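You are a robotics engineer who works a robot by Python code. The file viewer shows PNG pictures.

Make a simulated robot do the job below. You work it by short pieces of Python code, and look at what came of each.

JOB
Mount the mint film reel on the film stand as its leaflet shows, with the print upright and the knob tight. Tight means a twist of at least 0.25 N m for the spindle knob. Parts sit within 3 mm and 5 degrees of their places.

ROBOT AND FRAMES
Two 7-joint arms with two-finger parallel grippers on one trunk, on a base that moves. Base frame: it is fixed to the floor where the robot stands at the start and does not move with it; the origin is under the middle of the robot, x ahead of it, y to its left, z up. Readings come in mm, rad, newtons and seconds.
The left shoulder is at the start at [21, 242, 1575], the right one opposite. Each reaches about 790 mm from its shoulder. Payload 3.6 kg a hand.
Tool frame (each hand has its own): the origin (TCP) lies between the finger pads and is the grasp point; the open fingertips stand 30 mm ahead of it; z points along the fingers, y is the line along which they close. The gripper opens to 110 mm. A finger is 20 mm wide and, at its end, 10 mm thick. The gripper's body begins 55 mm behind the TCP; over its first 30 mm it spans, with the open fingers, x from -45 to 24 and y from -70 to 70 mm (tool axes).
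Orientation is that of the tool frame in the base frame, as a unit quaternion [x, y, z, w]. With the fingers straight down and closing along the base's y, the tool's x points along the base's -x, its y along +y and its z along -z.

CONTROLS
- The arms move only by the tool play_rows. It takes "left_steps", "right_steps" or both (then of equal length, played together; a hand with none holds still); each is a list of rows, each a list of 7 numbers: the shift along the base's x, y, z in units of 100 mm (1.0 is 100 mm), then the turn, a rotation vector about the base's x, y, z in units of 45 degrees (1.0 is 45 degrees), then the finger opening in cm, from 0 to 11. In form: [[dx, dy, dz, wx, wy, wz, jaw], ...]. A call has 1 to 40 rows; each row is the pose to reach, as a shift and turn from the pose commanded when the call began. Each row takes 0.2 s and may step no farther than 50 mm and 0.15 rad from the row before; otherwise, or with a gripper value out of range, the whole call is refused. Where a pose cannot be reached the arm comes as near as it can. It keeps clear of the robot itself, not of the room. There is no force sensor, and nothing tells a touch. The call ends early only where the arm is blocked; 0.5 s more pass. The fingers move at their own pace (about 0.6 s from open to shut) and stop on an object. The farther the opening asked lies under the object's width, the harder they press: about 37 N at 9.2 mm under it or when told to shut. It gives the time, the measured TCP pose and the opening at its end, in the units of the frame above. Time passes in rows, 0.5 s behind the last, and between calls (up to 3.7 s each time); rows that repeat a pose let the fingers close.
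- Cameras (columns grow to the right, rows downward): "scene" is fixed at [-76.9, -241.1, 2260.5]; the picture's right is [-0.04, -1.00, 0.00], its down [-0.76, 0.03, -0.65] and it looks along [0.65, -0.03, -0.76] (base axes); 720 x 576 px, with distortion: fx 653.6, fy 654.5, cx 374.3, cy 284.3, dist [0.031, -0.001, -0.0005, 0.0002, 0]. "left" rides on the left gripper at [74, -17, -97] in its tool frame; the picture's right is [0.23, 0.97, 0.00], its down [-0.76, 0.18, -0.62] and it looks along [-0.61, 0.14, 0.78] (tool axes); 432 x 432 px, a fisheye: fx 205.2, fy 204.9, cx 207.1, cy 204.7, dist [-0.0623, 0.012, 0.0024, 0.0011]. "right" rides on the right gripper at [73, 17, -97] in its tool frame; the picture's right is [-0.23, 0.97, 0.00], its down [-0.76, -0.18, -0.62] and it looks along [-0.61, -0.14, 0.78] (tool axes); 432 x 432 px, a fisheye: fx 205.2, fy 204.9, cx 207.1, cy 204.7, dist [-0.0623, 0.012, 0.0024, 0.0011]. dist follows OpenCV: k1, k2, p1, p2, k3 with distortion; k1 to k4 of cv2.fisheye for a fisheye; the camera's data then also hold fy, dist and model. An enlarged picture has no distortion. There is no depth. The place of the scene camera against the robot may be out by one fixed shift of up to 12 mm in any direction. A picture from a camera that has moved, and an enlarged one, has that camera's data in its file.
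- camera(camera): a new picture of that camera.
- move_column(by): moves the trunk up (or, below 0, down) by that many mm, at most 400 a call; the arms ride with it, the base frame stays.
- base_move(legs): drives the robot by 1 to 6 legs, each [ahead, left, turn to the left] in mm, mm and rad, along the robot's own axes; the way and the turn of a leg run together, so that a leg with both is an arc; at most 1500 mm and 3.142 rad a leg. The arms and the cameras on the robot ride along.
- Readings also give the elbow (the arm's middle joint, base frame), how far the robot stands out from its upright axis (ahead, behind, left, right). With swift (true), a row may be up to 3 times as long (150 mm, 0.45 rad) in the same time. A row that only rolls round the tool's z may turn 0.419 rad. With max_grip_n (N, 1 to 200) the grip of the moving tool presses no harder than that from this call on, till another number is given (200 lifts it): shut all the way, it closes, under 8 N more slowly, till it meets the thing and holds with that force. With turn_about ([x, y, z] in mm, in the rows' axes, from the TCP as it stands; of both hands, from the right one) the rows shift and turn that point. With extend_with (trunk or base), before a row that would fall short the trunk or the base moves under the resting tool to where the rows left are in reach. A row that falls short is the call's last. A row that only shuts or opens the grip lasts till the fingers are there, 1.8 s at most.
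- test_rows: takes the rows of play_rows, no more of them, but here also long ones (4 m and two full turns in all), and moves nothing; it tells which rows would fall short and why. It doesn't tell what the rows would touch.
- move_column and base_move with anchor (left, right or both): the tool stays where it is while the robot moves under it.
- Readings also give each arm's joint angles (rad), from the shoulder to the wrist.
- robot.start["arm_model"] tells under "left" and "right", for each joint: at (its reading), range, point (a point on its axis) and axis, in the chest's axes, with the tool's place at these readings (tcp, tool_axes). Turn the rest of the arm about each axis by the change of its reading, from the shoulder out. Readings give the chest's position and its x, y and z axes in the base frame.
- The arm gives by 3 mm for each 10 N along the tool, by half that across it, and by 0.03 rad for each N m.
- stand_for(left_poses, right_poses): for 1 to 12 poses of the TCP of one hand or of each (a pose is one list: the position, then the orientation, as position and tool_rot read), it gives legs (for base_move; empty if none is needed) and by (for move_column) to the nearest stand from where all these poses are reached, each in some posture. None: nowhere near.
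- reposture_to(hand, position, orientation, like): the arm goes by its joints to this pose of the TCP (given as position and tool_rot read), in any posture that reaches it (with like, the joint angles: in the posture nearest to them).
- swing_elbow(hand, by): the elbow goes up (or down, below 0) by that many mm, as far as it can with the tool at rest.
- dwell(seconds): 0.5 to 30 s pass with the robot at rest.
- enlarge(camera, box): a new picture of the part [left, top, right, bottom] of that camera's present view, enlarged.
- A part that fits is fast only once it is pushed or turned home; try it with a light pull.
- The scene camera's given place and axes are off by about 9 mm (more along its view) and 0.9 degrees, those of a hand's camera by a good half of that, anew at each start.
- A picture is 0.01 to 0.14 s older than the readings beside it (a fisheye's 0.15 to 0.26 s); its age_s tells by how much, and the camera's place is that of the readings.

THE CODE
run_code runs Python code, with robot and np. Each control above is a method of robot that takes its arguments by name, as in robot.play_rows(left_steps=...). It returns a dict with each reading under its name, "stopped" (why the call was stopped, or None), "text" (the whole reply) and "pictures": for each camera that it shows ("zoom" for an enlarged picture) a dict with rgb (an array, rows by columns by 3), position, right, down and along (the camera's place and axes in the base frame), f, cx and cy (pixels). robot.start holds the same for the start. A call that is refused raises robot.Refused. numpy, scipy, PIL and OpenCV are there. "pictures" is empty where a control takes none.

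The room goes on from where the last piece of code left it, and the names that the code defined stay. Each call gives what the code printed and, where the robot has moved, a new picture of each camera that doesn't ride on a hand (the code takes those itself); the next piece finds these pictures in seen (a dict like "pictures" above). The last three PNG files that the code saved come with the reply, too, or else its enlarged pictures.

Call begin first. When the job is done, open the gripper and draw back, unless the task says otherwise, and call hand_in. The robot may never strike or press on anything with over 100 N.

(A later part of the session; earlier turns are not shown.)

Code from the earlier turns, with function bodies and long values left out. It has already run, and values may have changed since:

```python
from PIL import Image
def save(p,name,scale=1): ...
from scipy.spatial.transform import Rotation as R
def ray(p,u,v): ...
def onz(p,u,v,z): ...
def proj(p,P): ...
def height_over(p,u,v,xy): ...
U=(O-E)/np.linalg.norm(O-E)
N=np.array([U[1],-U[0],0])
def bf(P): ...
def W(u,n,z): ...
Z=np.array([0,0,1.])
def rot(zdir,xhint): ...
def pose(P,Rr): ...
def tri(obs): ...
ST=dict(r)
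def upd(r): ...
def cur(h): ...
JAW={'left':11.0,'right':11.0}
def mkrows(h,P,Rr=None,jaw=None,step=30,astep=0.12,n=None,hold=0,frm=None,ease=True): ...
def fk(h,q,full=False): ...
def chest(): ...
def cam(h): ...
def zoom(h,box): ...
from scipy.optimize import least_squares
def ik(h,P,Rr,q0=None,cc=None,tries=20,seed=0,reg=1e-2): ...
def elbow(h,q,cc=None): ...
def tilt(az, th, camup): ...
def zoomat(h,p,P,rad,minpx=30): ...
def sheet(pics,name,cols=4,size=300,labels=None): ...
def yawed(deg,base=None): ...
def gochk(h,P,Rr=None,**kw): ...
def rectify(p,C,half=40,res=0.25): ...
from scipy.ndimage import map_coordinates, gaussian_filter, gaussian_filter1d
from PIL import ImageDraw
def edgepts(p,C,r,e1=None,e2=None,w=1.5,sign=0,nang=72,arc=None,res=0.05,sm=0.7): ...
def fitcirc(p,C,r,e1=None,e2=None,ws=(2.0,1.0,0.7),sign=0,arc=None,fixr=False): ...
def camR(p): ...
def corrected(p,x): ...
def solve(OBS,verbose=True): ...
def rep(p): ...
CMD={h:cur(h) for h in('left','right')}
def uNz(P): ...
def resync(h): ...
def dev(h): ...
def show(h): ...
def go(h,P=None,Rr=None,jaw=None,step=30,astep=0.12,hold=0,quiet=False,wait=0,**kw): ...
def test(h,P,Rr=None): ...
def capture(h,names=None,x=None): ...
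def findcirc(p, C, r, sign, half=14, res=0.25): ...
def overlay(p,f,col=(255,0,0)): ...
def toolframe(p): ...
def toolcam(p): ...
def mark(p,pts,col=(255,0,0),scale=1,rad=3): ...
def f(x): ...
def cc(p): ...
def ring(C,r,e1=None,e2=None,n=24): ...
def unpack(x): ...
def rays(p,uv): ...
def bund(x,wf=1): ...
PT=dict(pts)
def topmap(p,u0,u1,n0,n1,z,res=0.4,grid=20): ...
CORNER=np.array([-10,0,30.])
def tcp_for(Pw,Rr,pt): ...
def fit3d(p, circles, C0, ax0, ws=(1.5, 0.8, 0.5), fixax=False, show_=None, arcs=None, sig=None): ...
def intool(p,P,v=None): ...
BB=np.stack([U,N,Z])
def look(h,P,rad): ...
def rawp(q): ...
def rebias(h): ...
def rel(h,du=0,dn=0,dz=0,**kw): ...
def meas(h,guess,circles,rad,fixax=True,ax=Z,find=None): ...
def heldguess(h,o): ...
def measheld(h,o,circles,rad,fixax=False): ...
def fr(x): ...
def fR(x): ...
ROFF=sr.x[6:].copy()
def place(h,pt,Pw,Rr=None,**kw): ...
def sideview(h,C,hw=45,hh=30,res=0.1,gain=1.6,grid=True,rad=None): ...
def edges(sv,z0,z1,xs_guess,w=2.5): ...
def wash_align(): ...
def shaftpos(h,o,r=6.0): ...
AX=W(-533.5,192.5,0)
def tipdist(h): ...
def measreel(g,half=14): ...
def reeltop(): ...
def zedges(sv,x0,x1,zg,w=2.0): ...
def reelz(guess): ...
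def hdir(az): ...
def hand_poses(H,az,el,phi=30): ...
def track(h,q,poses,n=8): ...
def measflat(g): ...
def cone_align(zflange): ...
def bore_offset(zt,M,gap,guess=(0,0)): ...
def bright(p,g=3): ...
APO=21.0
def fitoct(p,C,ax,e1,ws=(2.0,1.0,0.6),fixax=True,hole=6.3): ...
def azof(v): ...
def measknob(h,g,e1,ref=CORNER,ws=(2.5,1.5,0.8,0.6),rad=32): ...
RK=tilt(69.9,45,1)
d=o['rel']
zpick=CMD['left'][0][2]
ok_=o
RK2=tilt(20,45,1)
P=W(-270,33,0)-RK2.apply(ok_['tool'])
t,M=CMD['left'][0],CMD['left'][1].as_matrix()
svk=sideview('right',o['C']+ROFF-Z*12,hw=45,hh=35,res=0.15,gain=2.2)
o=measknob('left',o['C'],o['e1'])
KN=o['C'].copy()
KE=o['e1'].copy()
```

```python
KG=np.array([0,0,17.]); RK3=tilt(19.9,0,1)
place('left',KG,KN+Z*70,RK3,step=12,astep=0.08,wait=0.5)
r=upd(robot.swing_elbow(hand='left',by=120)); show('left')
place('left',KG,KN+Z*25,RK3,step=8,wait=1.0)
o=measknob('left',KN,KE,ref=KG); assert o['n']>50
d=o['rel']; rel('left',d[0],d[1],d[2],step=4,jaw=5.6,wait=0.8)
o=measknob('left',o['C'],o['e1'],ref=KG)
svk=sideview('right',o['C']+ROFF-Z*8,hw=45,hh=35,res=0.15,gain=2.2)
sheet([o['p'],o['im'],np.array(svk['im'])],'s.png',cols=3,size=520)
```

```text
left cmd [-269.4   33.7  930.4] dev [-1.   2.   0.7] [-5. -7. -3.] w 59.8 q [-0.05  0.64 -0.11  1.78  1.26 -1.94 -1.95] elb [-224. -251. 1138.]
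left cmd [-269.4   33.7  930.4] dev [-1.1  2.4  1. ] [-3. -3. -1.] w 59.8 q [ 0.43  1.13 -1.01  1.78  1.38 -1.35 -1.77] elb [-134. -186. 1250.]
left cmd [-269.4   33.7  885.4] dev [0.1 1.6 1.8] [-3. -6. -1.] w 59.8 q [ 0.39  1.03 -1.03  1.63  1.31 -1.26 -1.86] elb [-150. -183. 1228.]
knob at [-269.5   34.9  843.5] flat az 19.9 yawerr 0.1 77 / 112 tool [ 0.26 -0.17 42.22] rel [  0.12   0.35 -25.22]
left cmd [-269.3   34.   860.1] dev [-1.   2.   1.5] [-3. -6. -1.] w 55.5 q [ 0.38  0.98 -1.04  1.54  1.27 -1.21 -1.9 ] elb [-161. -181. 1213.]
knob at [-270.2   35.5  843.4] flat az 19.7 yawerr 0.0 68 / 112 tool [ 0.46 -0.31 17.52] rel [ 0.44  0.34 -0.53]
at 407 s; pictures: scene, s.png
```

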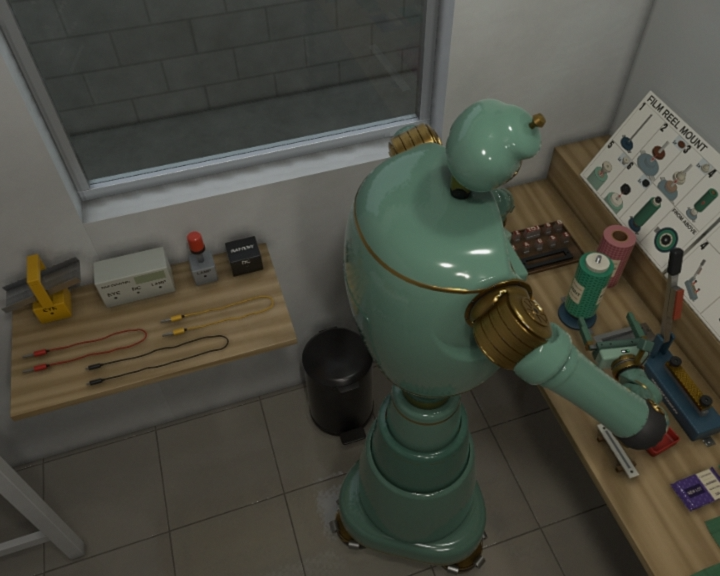

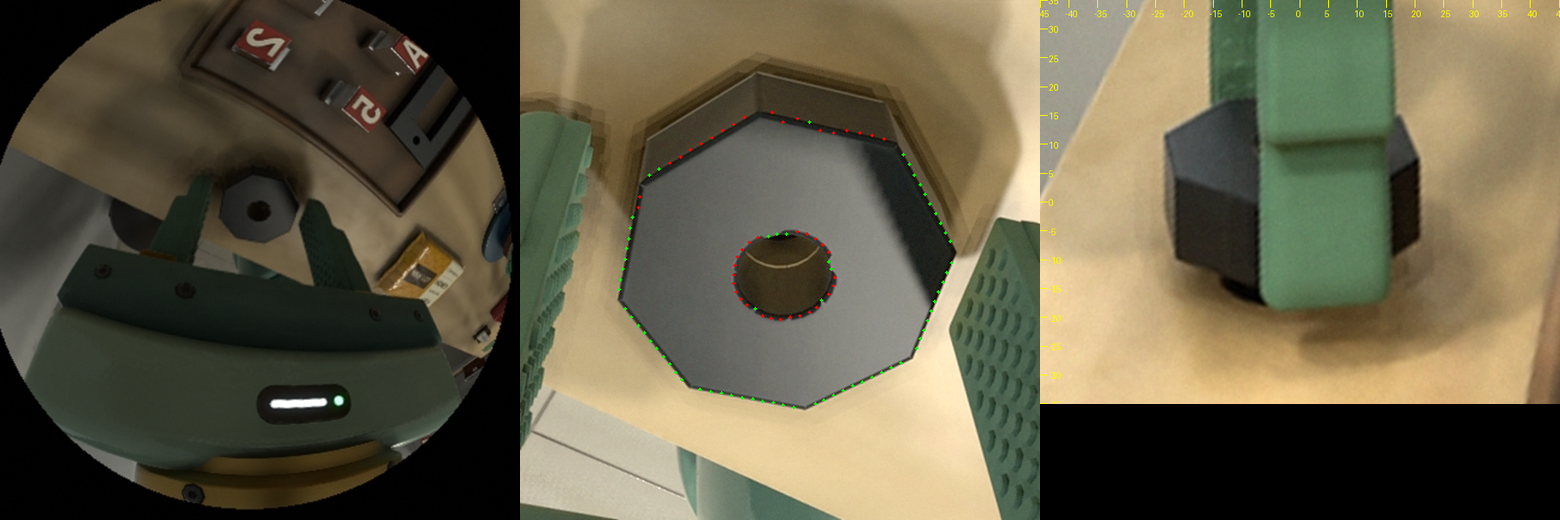

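```python
rel('left',0.4,0.3,-0.3,quiet=True)
go('left',jaw=0,hold=6,max_grip_n=25,wait=0.5)
o=measknob('left',o['C'],o['e1'],ref=KG); okn=o
rel('left',0,10,60,step=10,quiet=True)
gochk('left',W(-330,110,1130),tilt(60,0,1),step=20)
gochk('left',W(-533.5,192.8,1140),tilt(150,0,1),step=20)
AZK=245
gochk('left',W(-533.5,192.8,1064+22+17+10),tilt(AZK,0,1),step=10,wait=1.0)
t,M=CMD['left'][0],CMD['left'][1].as_matrix()
o=measknob('left',t+M@okn['tool'],M@okn['te1'],ref=KG)
gochk('right',W(-680,150,995),tilt(80,90,1),step=10,wait=1.0)
sv=sideview('right',PT['tip']+ROFF+Z*8,hw=45,hh=35); ss=sideview('scene',W(-542,208,1085),hw=60,hh=70,res=0.2,rad=100)
sheet([np.array(sv['im']),np.array(ss['im']),o['im']],'s.png',cols=3,size=600)
```

```text
left cmd [-268.9   34.3  859.8] dev [-0.4  1.   0.2] [-3. -6. -1.] w 44.8 q [ 0.38  0.98 -1.04  1.54  1.27 -1.2  -1.91] elb [-161. -181. 1213.]
knob at [-269.    33.4  843.1] flat az 19.7 yawerr -0.0 65 / 112 tool [-0.19 -0.42 16.78] rel [ 0.33 -0.32  0.22]
left cmd [-330.  110. 1130.] dev [0.4 2.2 0.5] [-2. -1. -3.] w 44.8 q [ 0.98  1.07 -1.03  1.94  1.98 -2.04 -0.62] elb [-145. -110. 1303.]
left cmd [-533.5  192.8 1140. ] dev [-1.7  1.4  1. ] [-3.  3.  3.] w 44.8 q [ 1.34  0.44 -1.39  1.51  1.99 -1.99  1.18] elb [-301.   24. 1322.]
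left cmd [-533.5  192.8 1113. ] dev [-0.3  0.6  0.6] [ 4.  6. -5.] w 44.8 q [ 1.44  0.44 -1.61  1.48  1.98 -1.75  2.72] elb [-301.   32. 1339.]
knob at [-533.7  194.1 1095.5] flat az 19.6 yawerr -0.1 83 / 112 tool [-0.2  -0.44 16.84] rel [-0.01  0.49  0.15]
right cmd [-680.  150.  995.] dev [-1.1 -0.2 -0.5] [ 0. -1. -2.] w 109.8 q [ 0.86  0.46 -1.72  1.05  0.05  1.03 -2.84] elb [-1000.   -52.  1191.]
at 424 s; pictures: scene, s.png
```

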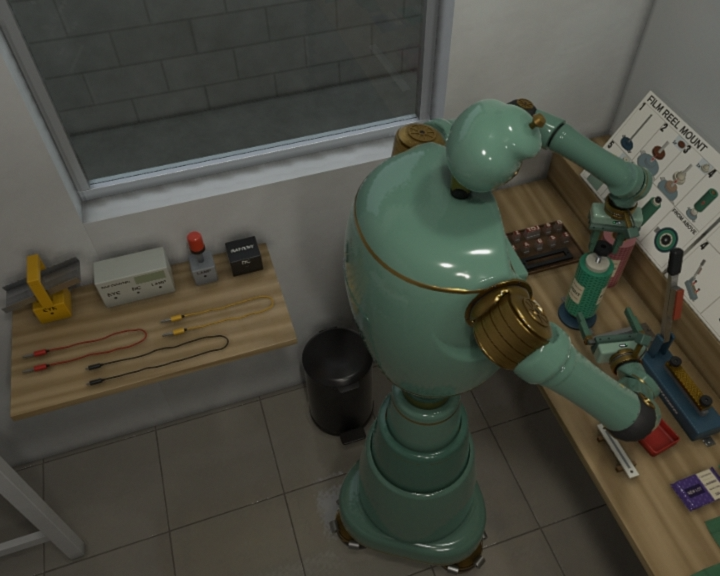

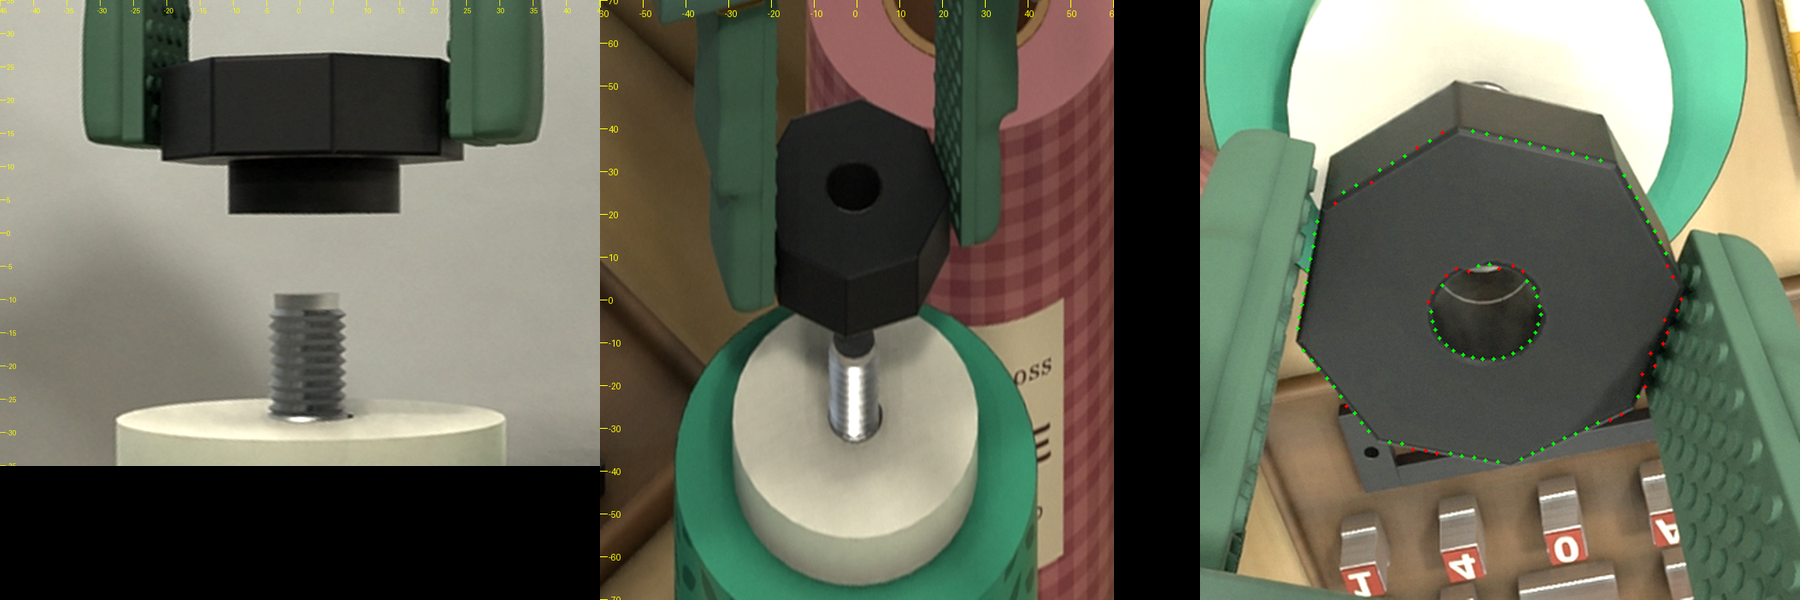

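```python
def roll(h,deg,dz=0,astep=0.14,jaw=None,ecc=None,hold=0,wait=0,quiet=False,**kw):
    # turn about the vertical; ecc: world offset of the turning axis from the TCP at the start
    P0,R0=CMD[h]; a=np.radians(deg); n=max(1,int(np.ceil(abs(a)/astep))); j=JAW[h] if jaw is None else jaw
    e=np.zeros(3) if ecc is None else np.array(ecc); rows=[]
    for s_ in np.arange(1,n+1)/n:
        Rz=R.from_rotvec(Z*a*s_); d=e-Rz.apply(e)+Z*dz*s_
        rows.append([float(x) for x in list(d/100)+[0,0,a*s_/(np.pi/4),j]])
    rows+=[rows[-1]]*hold
    t=robot.test_rows(**{h+'_steps':rows})['text']
    if not t.startswith('every row'): print(t); raise RuntimeError('unreachable')
    r=upd(robot.play_rows(**{h+'_steps':rows},**kw)); CMD[h]=(P0+d,Rz*R0); JAW[h]=j
    if r['stopped']: print('STOPPED',r['text']); show(h); resync(h); raise RuntimeError('stopped')
    if wait: upd(robot.dwell(seconds=wait))
    if not quiet: show(h)
def boss(zlo=3.8,zhi=9,zc=8):
    sv=sideview('right',PT['tip']+ROFF+Z*zc,hw=45,hh=35)
    eb=edges(sv,zlo,zhi,[-11.5,14.2],2.5); et=edges(sv,-10.8,-9.4,[-3.8,5.9],1); zb=zedges(sv,-8,-5,[zlo-1],2.5)[0]; zt=zedges(sv,-2,4,[-9],1.5)[0]
    return sv,eb,et,zb,zt
RO=[];ims=[]
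for k in range(4):
    sv,eb,et,zb,zt=boss(); RO.append((AZK,eb.mean()-et.mean())); print(AZK,eb.round(2),et.round(2),round(eb.mean()-et.mean(),2),round(zb,2),round(zt,2)); ims.append(np.array(sv['im']))
    if k<3: roll('left',-90,wait=1.0); AZK-=90
roll('left',-50,wait=1.0); AZK-=50; sv,eb,et,zb,zt=boss(); RO.append((AZK,eb.mean()-et.mean())); print(AZK,eb.mean()-et.mean(),zb)
sheet(ims,'s.png',cols=2,size=600); print(BB@sv['e'])
```

```text
245 [-10.71  14.99] [-3.82  5.88] 1.11 2.87 -9.23
left cmd [-533.5  192.8 1113. ] dev [-0.2  0.5  0.1] [ 3.  5. -1.] w 44.8 q [ 1.32  0.44 -1.44  1.48  1.93 -1.91  1.21] elb [-304.   21. 1312.]
155 [-9.89 15.97] [-3.82  5.88] 2.02 2.4 -9.23
left cmd [-533.5  192.8 1113. ] dev [-0.3  0.6  0.5] [-9. -3.  1.] w 44.8 q [ 1.19  0.42 -1.25  1.5   1.88 -2.06 -0.31] elb [-305.   11. 1284.]
65 [-11.22  14.79] [-3.87  5.86] 0.79 2.68 -9.25
left cmd [-533.5  192.8 1113. ] dev [0.5 0.6 1. ] [ 1. -3.  1.] w 44.8 q [ 1.07  0.37 -1.06  1.49  1.86 -2.26 -1.83] elb [-319.    6. 1254.]
-25 [-12.45  13.36] [-3.83  5.9 ] -0.58 3.27 -9.24
left cmd [-533.5  192.8 1113. ] dev [-0.9  2.9  0.6] [ 6. -0.  1.] w 44.8 q [ 1.01  0.32 -0.96  1.48  1.85 -2.37 -2.66] elb [-3.300e+02 -1.000e+00  1.236e+03]
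-75 0.6537399761873457 2.7448338891779414
[-0.15285073  0.98824929  0.        ]
at 438 s; pictures: scene, s.png
```

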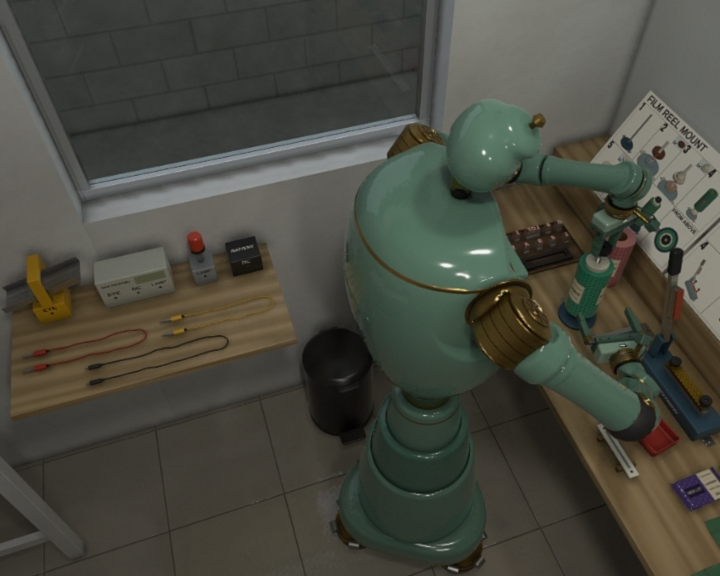

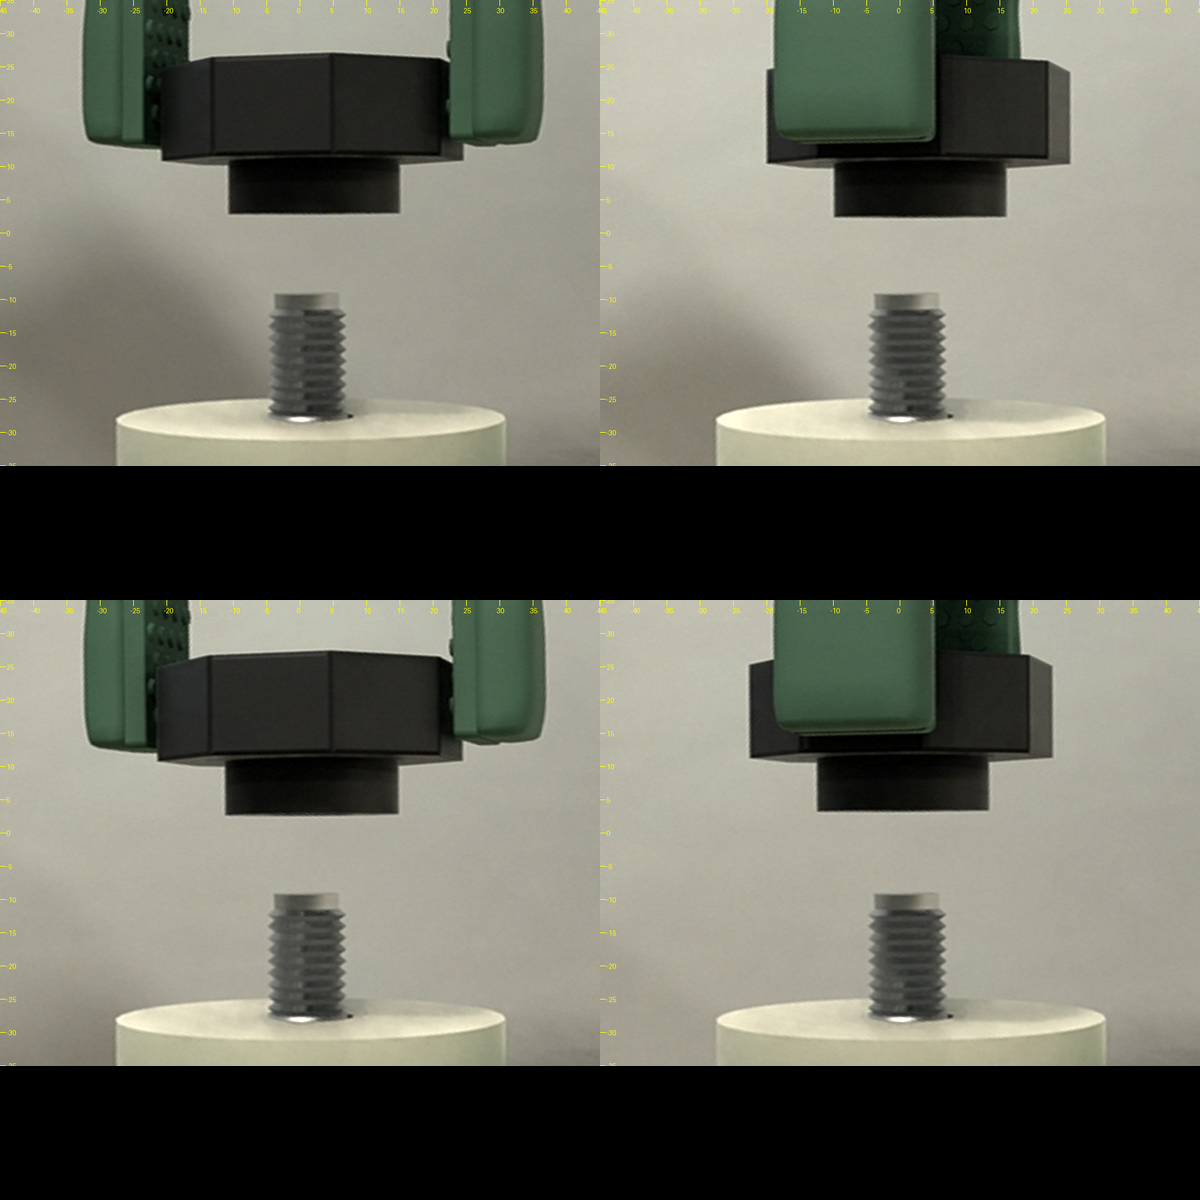

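```python
ECC=np.array([-1.3,-0.1,0])
roll('left',320,quiet=True); AZK=245
go('left',CMD['left'][0]-U*1.35-N*1.3-Z*8,step=4,wait=1.0)
def both(zlo,zhi):
    sv,eb,et,zb,zt=boss(zlo,zhi)
    ss=sideview('scene',W(-542,208,1085),hw=60,hh=70,res=0.2,rad=100,gain=2.5)
    return sv,ss,eb,et,zb,zt
sv,ss,eb,et,zb,zt=both(-4.2,1)
print('right',round(eb.mean()-et.mean(),2),'gap',round(zb-zt,2))
eh=edges(ss,17.5,19.5,[-7,5.7],1.5); es=edges(ss,-26,-21,[-6.3,5.2],1.2); print('scene hole',eh.round(2),eh.mean().round(2),'thread',es.round(2),es.mean().round(2))
sheet([np.array(sv['im']),np.array(ss['im'])],'s.png',cols=2,size=700)
```

```text
left cmd [-534.8  191.5 1105. ] dev [-1.1  1.8  0.3] [8. 1. 1.] w 44.8 q [ 1.42  0.44 -1.61  1.48  1.96 -1.74  2.73] elb [-303.   29. 1338.]
right 0.42 gap 3.32
scene hole [-6.61  5.73] -0.44 thread [-6.58  5.11] -0.74
at 448 s; pictures: scene, s.png
```

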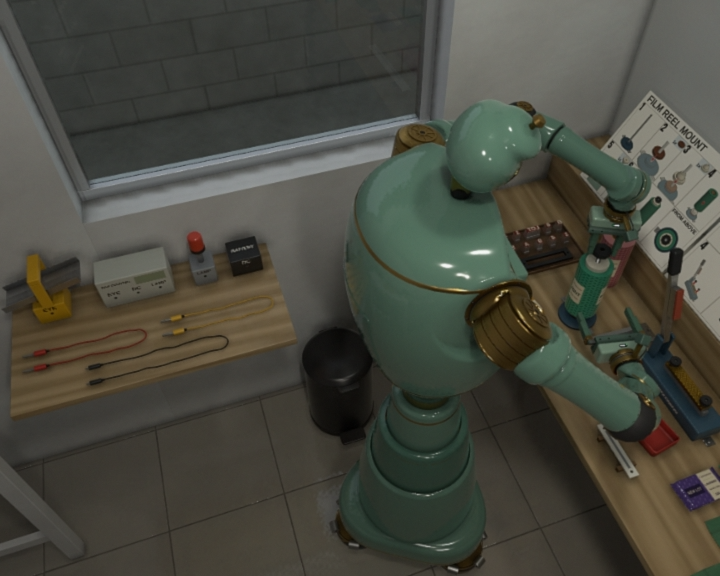

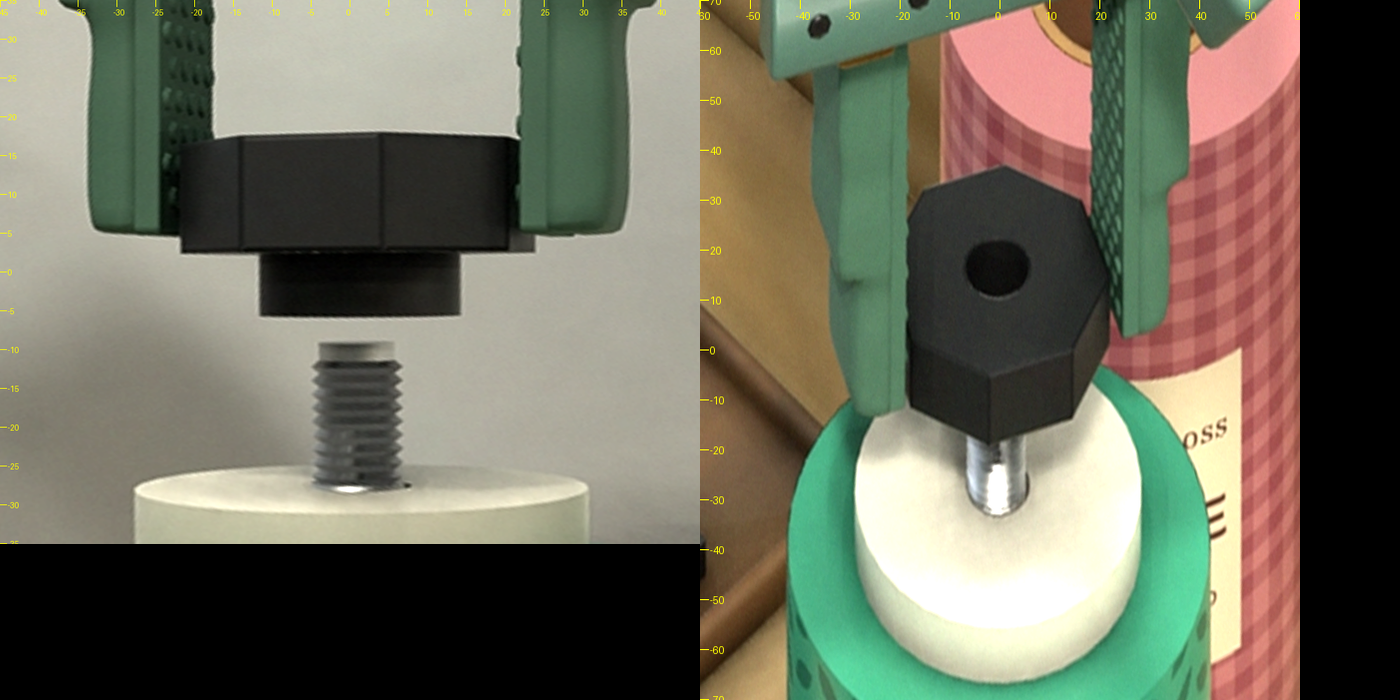

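```python
def kz(guess=None):
    sv=sideview('right',PT['tip']+ROFF+Z*0,hw=40,hh=28,res=0.08)
    col=sv['a'][:,(sv['xs']>-9.5)&(sv['xs']<-6.5)].mean((1,2)); dark=np.where((col<45)&(sv['zs']<8))[0]
    zb=zedges(sv,-9.5,-6.5,[sv['zs'][dark[-1]]],1.0)[0]
    zb2=zedges(sv,8.5,11.5,[zb],1.5)[0]
    eb=edges(sv,zb+1,zb+5,[-11.9,13.9],2.0)
    print('  knob foot z %.2f / %.2f (tip at -1.23)  centre %.2f (axis 1.03)  cmd z %.2f  w %.1f'%(zb,zb2,eb.mean(),CMD['left'][0][2],ST['left_grip_width']))
    return sv,(zb+zb2)/2,eb.mean()
rel('left',0,-0.4,-2,step=1,wait=0.6,quiet=True); sv,z0,c0=kz()
for k in range(5):
    rel('left',0,0,-1.5,step=0.75,wait=0.6,quiet=True); sv,z1,c1=kz()
    if z0-z1<0.6: break
    z0=z1
show('left'); sv['im'].save('s.png')
```

```text
knob foot z 0.33 / 0.41 (tip at -1.23)  centre 0.74 (axis 1.03)  cmd z 1103.00  w 44.8
  knob foot z -1.33 / -1.21 (tip at -1.23)  centre 0.25 (axis 1.03)  cmd z 1101.50  w 44.8
  knob foot z -1.85 / -1.76 (tip at -1.23)  centre 0.84 (axis 1.03)  cmd z 1100.00  w 44.8
left cmd [-534.8  191.1 1100. ] dev [1.8 2.4 0.6] [10.  2.  1.] w 44.8 q [ 1.41  0.44 -1.61  1.47  1.95 -1.73  2.72] elb [-302.   27. 1332.]
at 452 s; pictures: scene, s.png
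```

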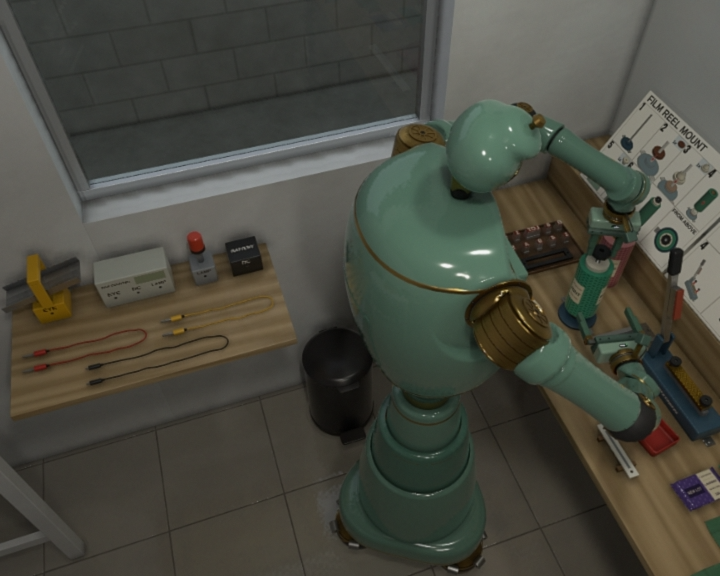

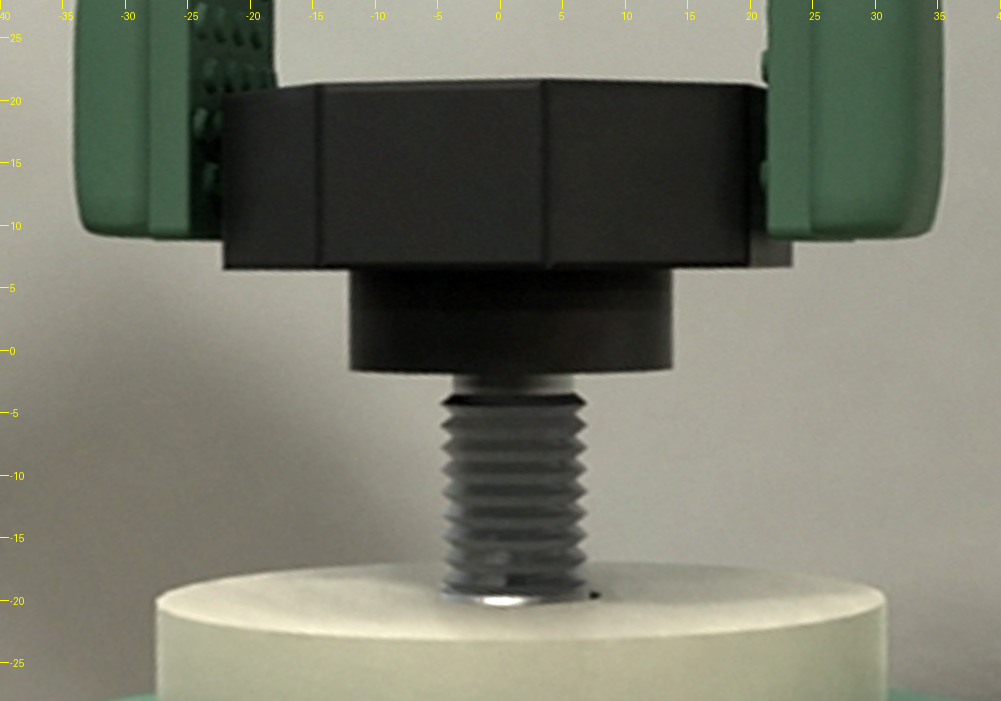

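```python
rel('left',0,0.1,-1.3,step=0.7,wait=0.6,quiet=True); sv,z1,c1=kz(); show('left')
t,M=CMD['left'][0],CMD['left'][1].as_matrix()
o=measknob('left',t+M@okn['tool'],M@okn['te1'],ref=KG)
ss=sideview('scene',W(-542,208,1085),hw=40,hh=45,res=0.12,rad=100,gain=2.5)
sheet([np.array(sv['im']),o['im'],np.array(ss['im'])],'s.png',cols=3,size=600)
```

```text
knob foot z -3.86 / -3.82 (tip at -1.23)  centre 1.19 (axis 1.03)  cmd z 1098.70  w 44.8
left cmd [-534.8  191.2 1098.7] dev [-2.1  2.5  0.4] [8. 1. 1.] w 44.8 q [ 1.41  0.43 -1.61  1.47  1.95 -1.73  2.72] elb [-304.   29. 1334.]
knob at [-535.6  191.9 1082.5] flat az 20.1 yawerr -0.0 78 / 112 tool [-0.12 -0.49 16.82] rel [-0.1   0.5   0.17]
at 453 s; pictures: scene, s.png
```

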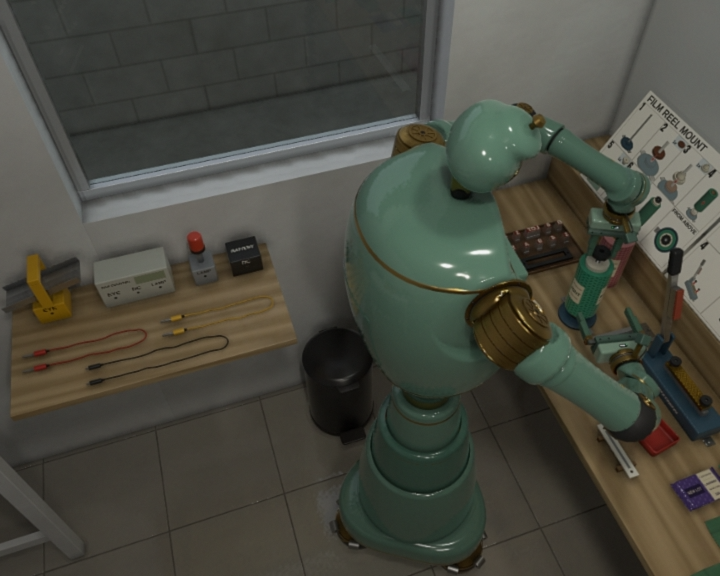

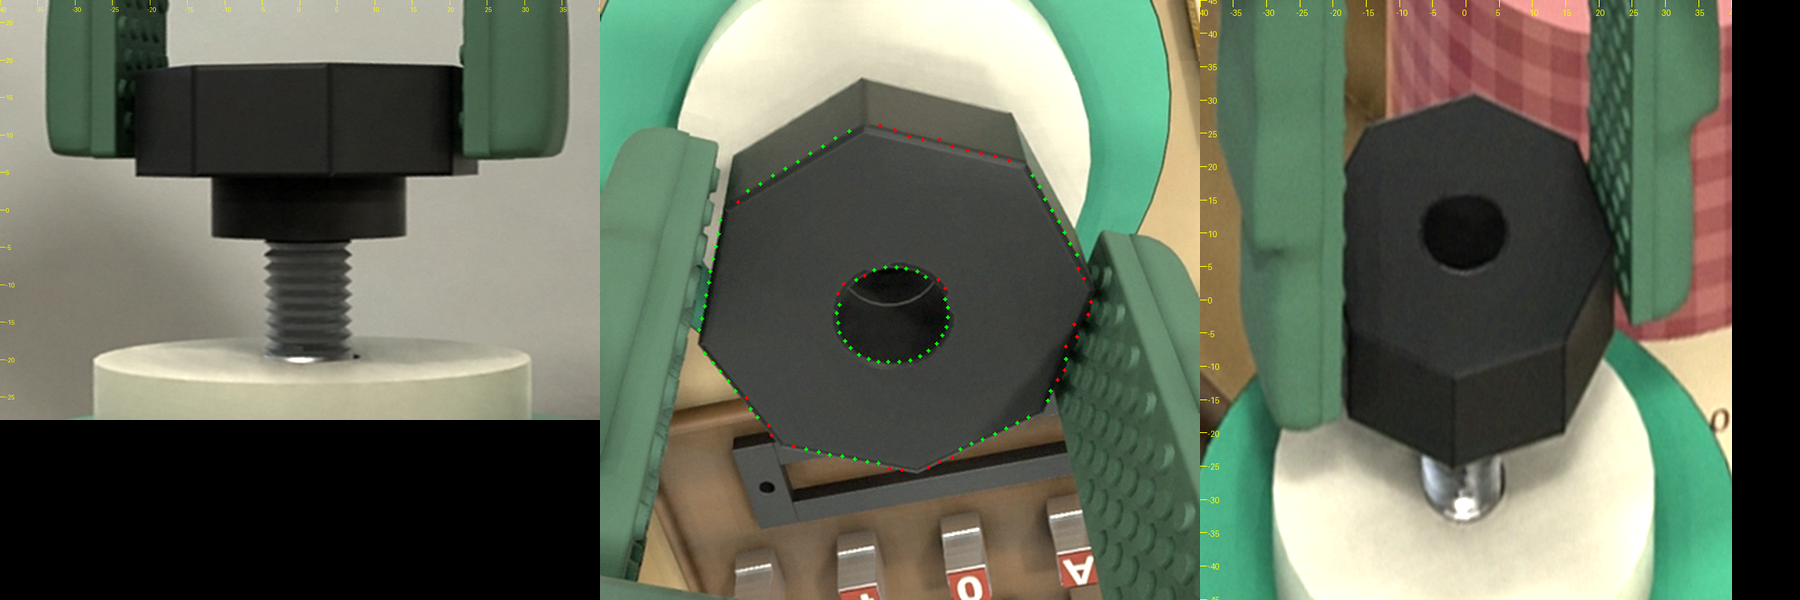

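```python
zref=z1-CMD['left'][0][2]
for k in range(8):
    rel('left',0,0,-1.2,step=0.6,wait=0.6,quiet=True); sv,z1,c1=kz(); lag=z1-CMD['left'][0][2]-zref; print('   lag',round(lag,2))
    if lag>1.5: break
show('left'); sv['im'].save('s.png')
```

```text
knob foot z -5.15 / -5.11 (tip at -1.23)  centre 1.19 (axis 1.03)  cmd z 1097.50  w 44.8
   lag -0.09
  knob foot z -6.35 / -6.31 (tip at -1.23)  centre 1.21 (axis 1.03)  cmd z 1096.30  w 44.8
   lag -0.09
  knob foot z -7.65 / -7.59 (tip at -1.23)  centre 1.03 (axis 1.03)  cmd z 1095.10  w 44.8
   lag -0.18
  knob foot z -8.87 / -8.82 (tip at -1.23)  centre 1.11 (axis 1.03)  cmd z 1093.90  w 44.8
   lag -0.21
  knob foot z -10.19 / -10.11 (tip at -1.23)  centre 0.88 (axis 1.03)  cmd z 1092.70  w 44.8
   lag -0.31
  knob foot z -11.38 / -11.32 (tip at -1.23)  centre 0.99 (axis 1.03)  cmd z 1091.50  w 44.8
   lag -0.31
  knob foot z -12.22 / -12.14 (tip at -1.23)  centre 0.83 (axis 1.03)  cmd z 1090.30  w 44.8
   lag 0.06
  knob foot z -13.64 / -13.53 (tip at -1.23)  centre 1.02 (axis 1.03)  cmd z 1089.10  w 44.8
   lag -0.15
left cmd [-534.8  191.2 1089.1] dev [-0.8  2.   1.1] [8. 1. 1.] w 44.8 q [ 1.39  0.43 -1.61  1.46  1.92 -1.71  2.71] elb [-303.   26. 1330.]
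at 465 s; pictures: scene, s.png
```

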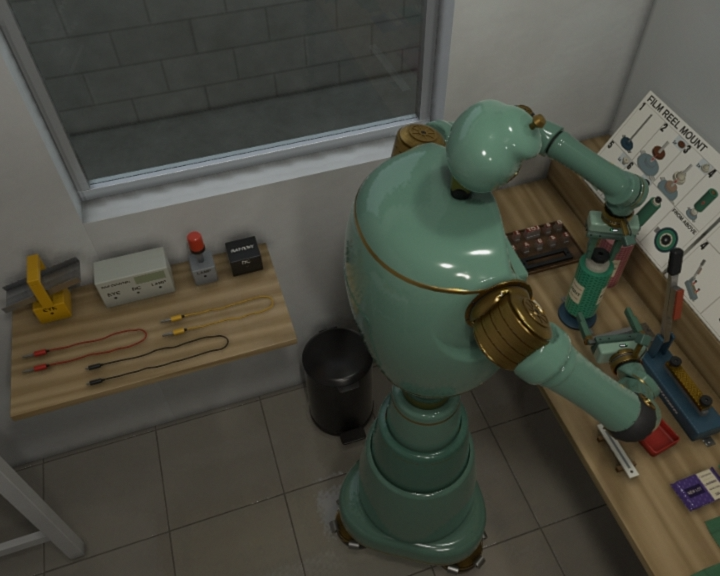

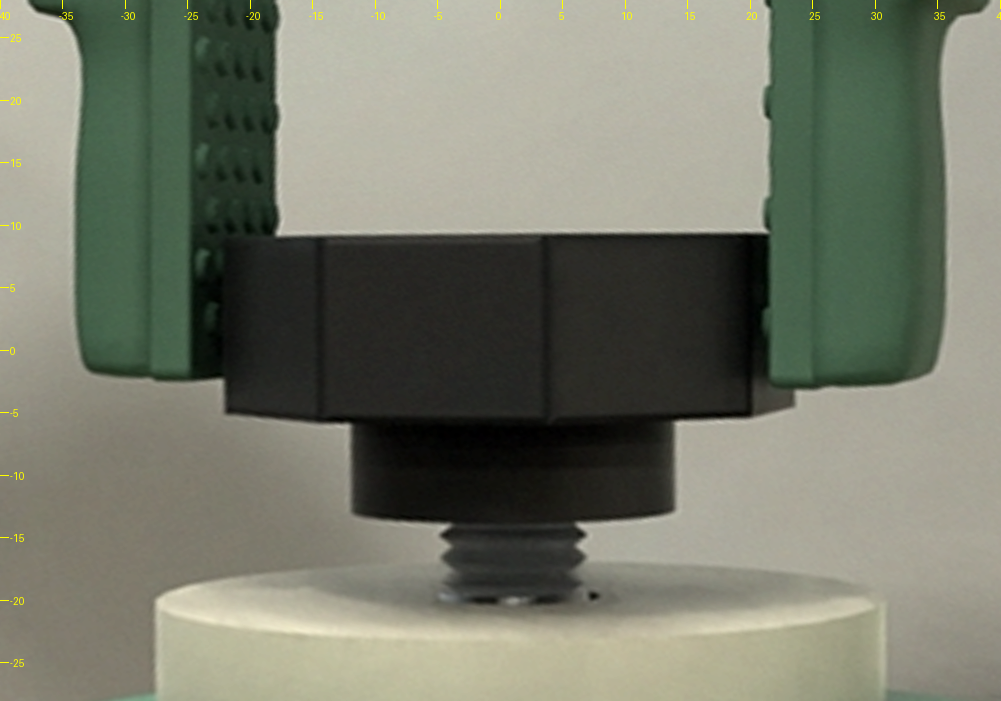

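```python
for k in range(8):
    rel('left',0,0,-1.0,step=0.5,wait=0.6,quiet=True); sv,z1,c1=kz(); lag=z1-CMD['left'][0][2]-zref; print('   lag',round(lag,2))
    if lag>1.3: break
show('left'); sv['im'].save('s.png')
```

```text
knob foot z -13.58 / -13.46 (tip at -1.23)  centre 0.98 (axis 1.03)  cmd z 1088.10  w 44.8
   lag 0.92
  knob foot z -13.57 / -13.46 (tip at -1.23)  centre 1.07 (axis 1.03)  cmd z 1087.10  w 44.8
   lag 1.92
left cmd [-534.8  191.2 1087.1] dev [-0.8  2.   3.1] [8. 1. 1.] w 44.8 q [ 1.39  0.43 -1.61  1.46  1.92 -1.71  2.71] elb [-303.   26. 1330.]
at 467 s; pictures: scene, s.png
```

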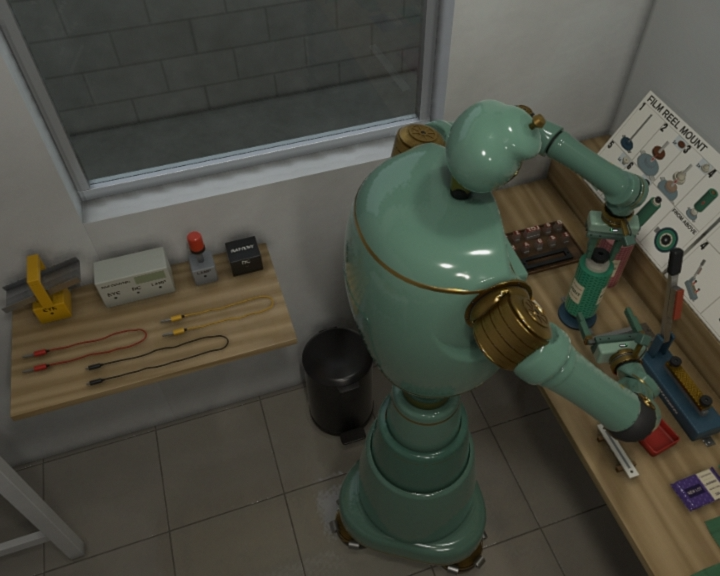

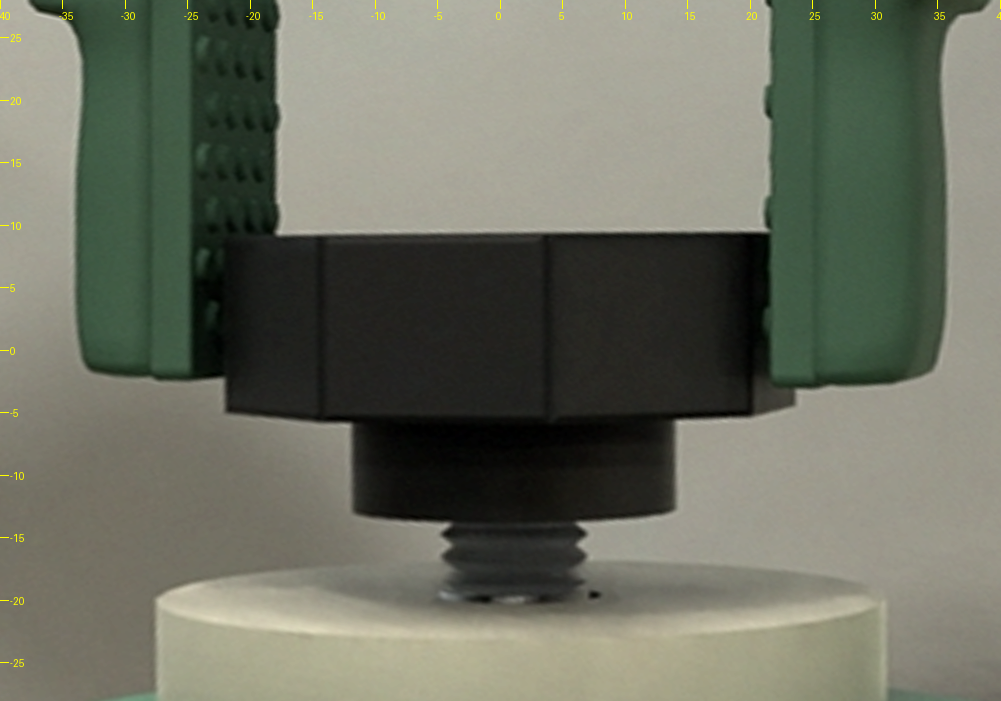

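```python
def kstate():
    t,M=CMD['left'][0],CMD['left'][1].as_matrix()
    p=cam('left'); tt,MM=toolframe(p); g=tt+MM@okn['tool']; zr=zoomat('left',cc(p),g,32); zt=toolcam(zr)
    o=fitoct(zt,okn['tool'],okn['tax'],okn['te1'],ws=(2.5,1.5,0.8,0.6)); sl=np.degrees(np.arctan2(np.cross(okn['te1'],o['e1'])@okn['tax'],okn['te1']@o['e1']))
    tw=(R.from_matrix(MM)*CMD['left'][1].inv()).as_rotvec()[2]
    print('  in hand',o['C'].round(2),'slip deg %.2f'%sl,'n',o['n'],'| twist of hand mrad %.1f'%(tw*1000),'j7',ST['left_joint angles'][6]); o['slip']=sl; o['tw']=tw; return o
kstate()
zprev=z1
for k in range(2):
    roll('left',-90,dz=-0.45,ecc=CMD['left'][1].apply(ECC)*[1,1,0],astep=0.1,wait=0.8,quiet=True); AZK-=90
    sv,z1,c1=kz(); print(AZK,'descent',round(zprev-z1,2),'lag',round(z1-CMD['left'][0][2]-zref,2)); zprev=z1; o=kstate()
sheet([np.array(sv['im']),o['im']],'s.png',cols=2,size=700)
```

```text
in hand [-0.44 -0.41 17.37] slip deg -0.15 n 71 | twist of hand mrad 2.2 j7 2.709
  knob foot z -13.99 / -13.92 (tip at -1.23)  centre 1.07 (axis 1.03)  cmd z 1086.65  w 44.8
155 descent 0.44 lag 1.93
  in hand [-0.8  -0.33 17.76] slip deg -0.24 n 66 | twist of hand mrad 1.2 j7 1.183
  knob foot z -14.50 / -14.40 (tip at -1.23)  centre 1.06 (axis 1.03)  cmd z 1086.20  w 44.8
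65 descent 0.49 lag 1.89
  in hand [-1.3  -0.36 18.34] slip deg -0.34 n 60 | twist of hand mrad -0.4 j7 -0.372
at 476 s; pictures: scene, s.png
```

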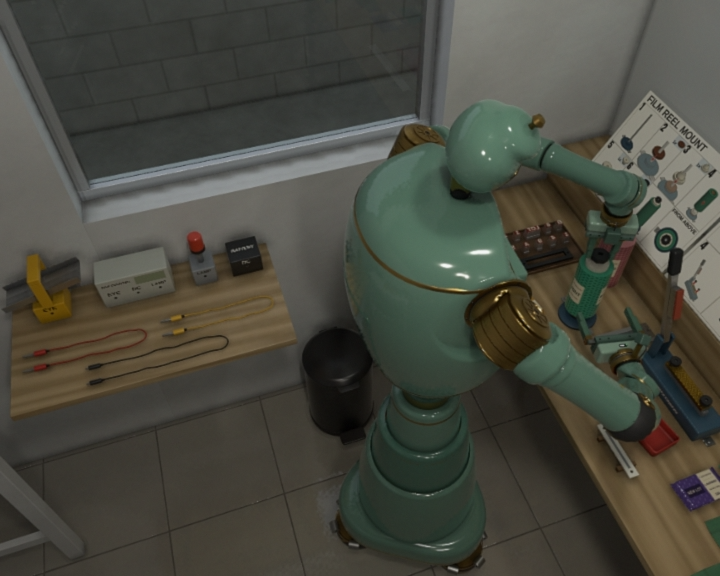

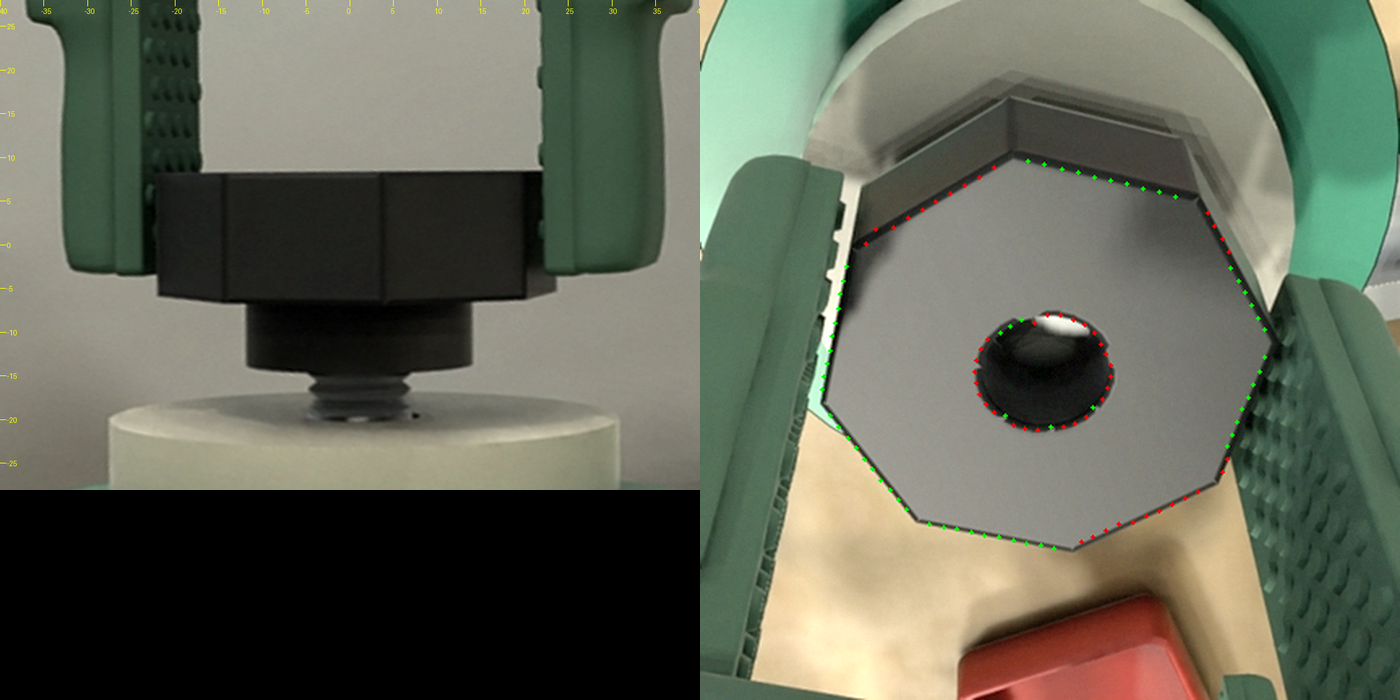

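```python
roll('left',-135,dz=-0.67,ecc=CMD['left'][1].apply(ECC)*[1,1,0],astep=0.12,wait=0.6,quiet=True); AZK-=135
sv,z1,c1=kz(); TURN=315
rel('left',0,0,3.2,step=1,wait=0.6,quiet=True); sv,zp,c1=kz(); print('under a light pull moved',round(zp-z1,2))
assert zp-z1<0.4
rel('left',0,0,-1.4,step=1,quiet=True)
def regrip(first=False,force=25,back=315):
    global AZK
    go('left',jaw=5.8,hold=3,quiet=True)
    if first: go('left',CMD['left'][0]+CMD['left'][1].apply(ECC)*[1,1,0]-Z*0.8,quiet=True)
    roll('left',back,wait=0.5,quiet=True); AZK+=back
    go('left',jaw=0,hold=6,max_grip_n=force,quiet=True)
regrip(True); sv,z1,c1=kz(); show('left')
roll('left',-315,dz=-1.55,astep=0.14,wait=0.6); AZK-=315; TURN+=315
zprev=z1; sv,z1,c1=kz(); print('descent',round(zprev-z1,2)); o=kstate()
sheet([np.array(sv['im']),o['im']],'s.png',cols=2,size=700)
```

```text
knob foot z -15.19 / -15.11 (tip at -1.23)  centre 1.04 (axis 1.03)  cmd z 1085.53  w 44.8
  knob foot z -15.18 / -15.09 (tip at -1.23)  centre 1.07 (axis 1.03)  cmd z 1088.73  w 44.8
under a light pull moved 0.01
  knob foot z -15.21 / -15.11 (tip at -1.23)  centre 1.04 (axis 1.03)  cmd z 1086.53  w 44.7
left cmd [-533.7  191.8 1086.5] dev [-1.5  2.7  0.3] [ 6.  0. -1.] w 44.7 q [ 1.38  0.43 -1.61  1.46  1.91 -1.71  2.7 ] elb [-302.   26. 1328.]
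left cmd [-533.7  191.8 1085. ] dev [0.2 1.2 0.1] [ 6. -2.  1.] w 44.7 q [ 1.05  0.37 -1.11  1.45  1.78 -2.14 -2.69] elb [-319.    2. 1244.]
  knob foot z -16.69 / -16.61 (tip at -1.23)  centre 1.08 (axis 1.03)  cmd z 1084.98  w 44.7
descent 1.49
  in hand [ 1.76 -0.44 15.47] slip deg -0.08 n 74 | twist of hand mrad 0.1 j7 -2.693
at 504 s; pictures: scene, s.png
```

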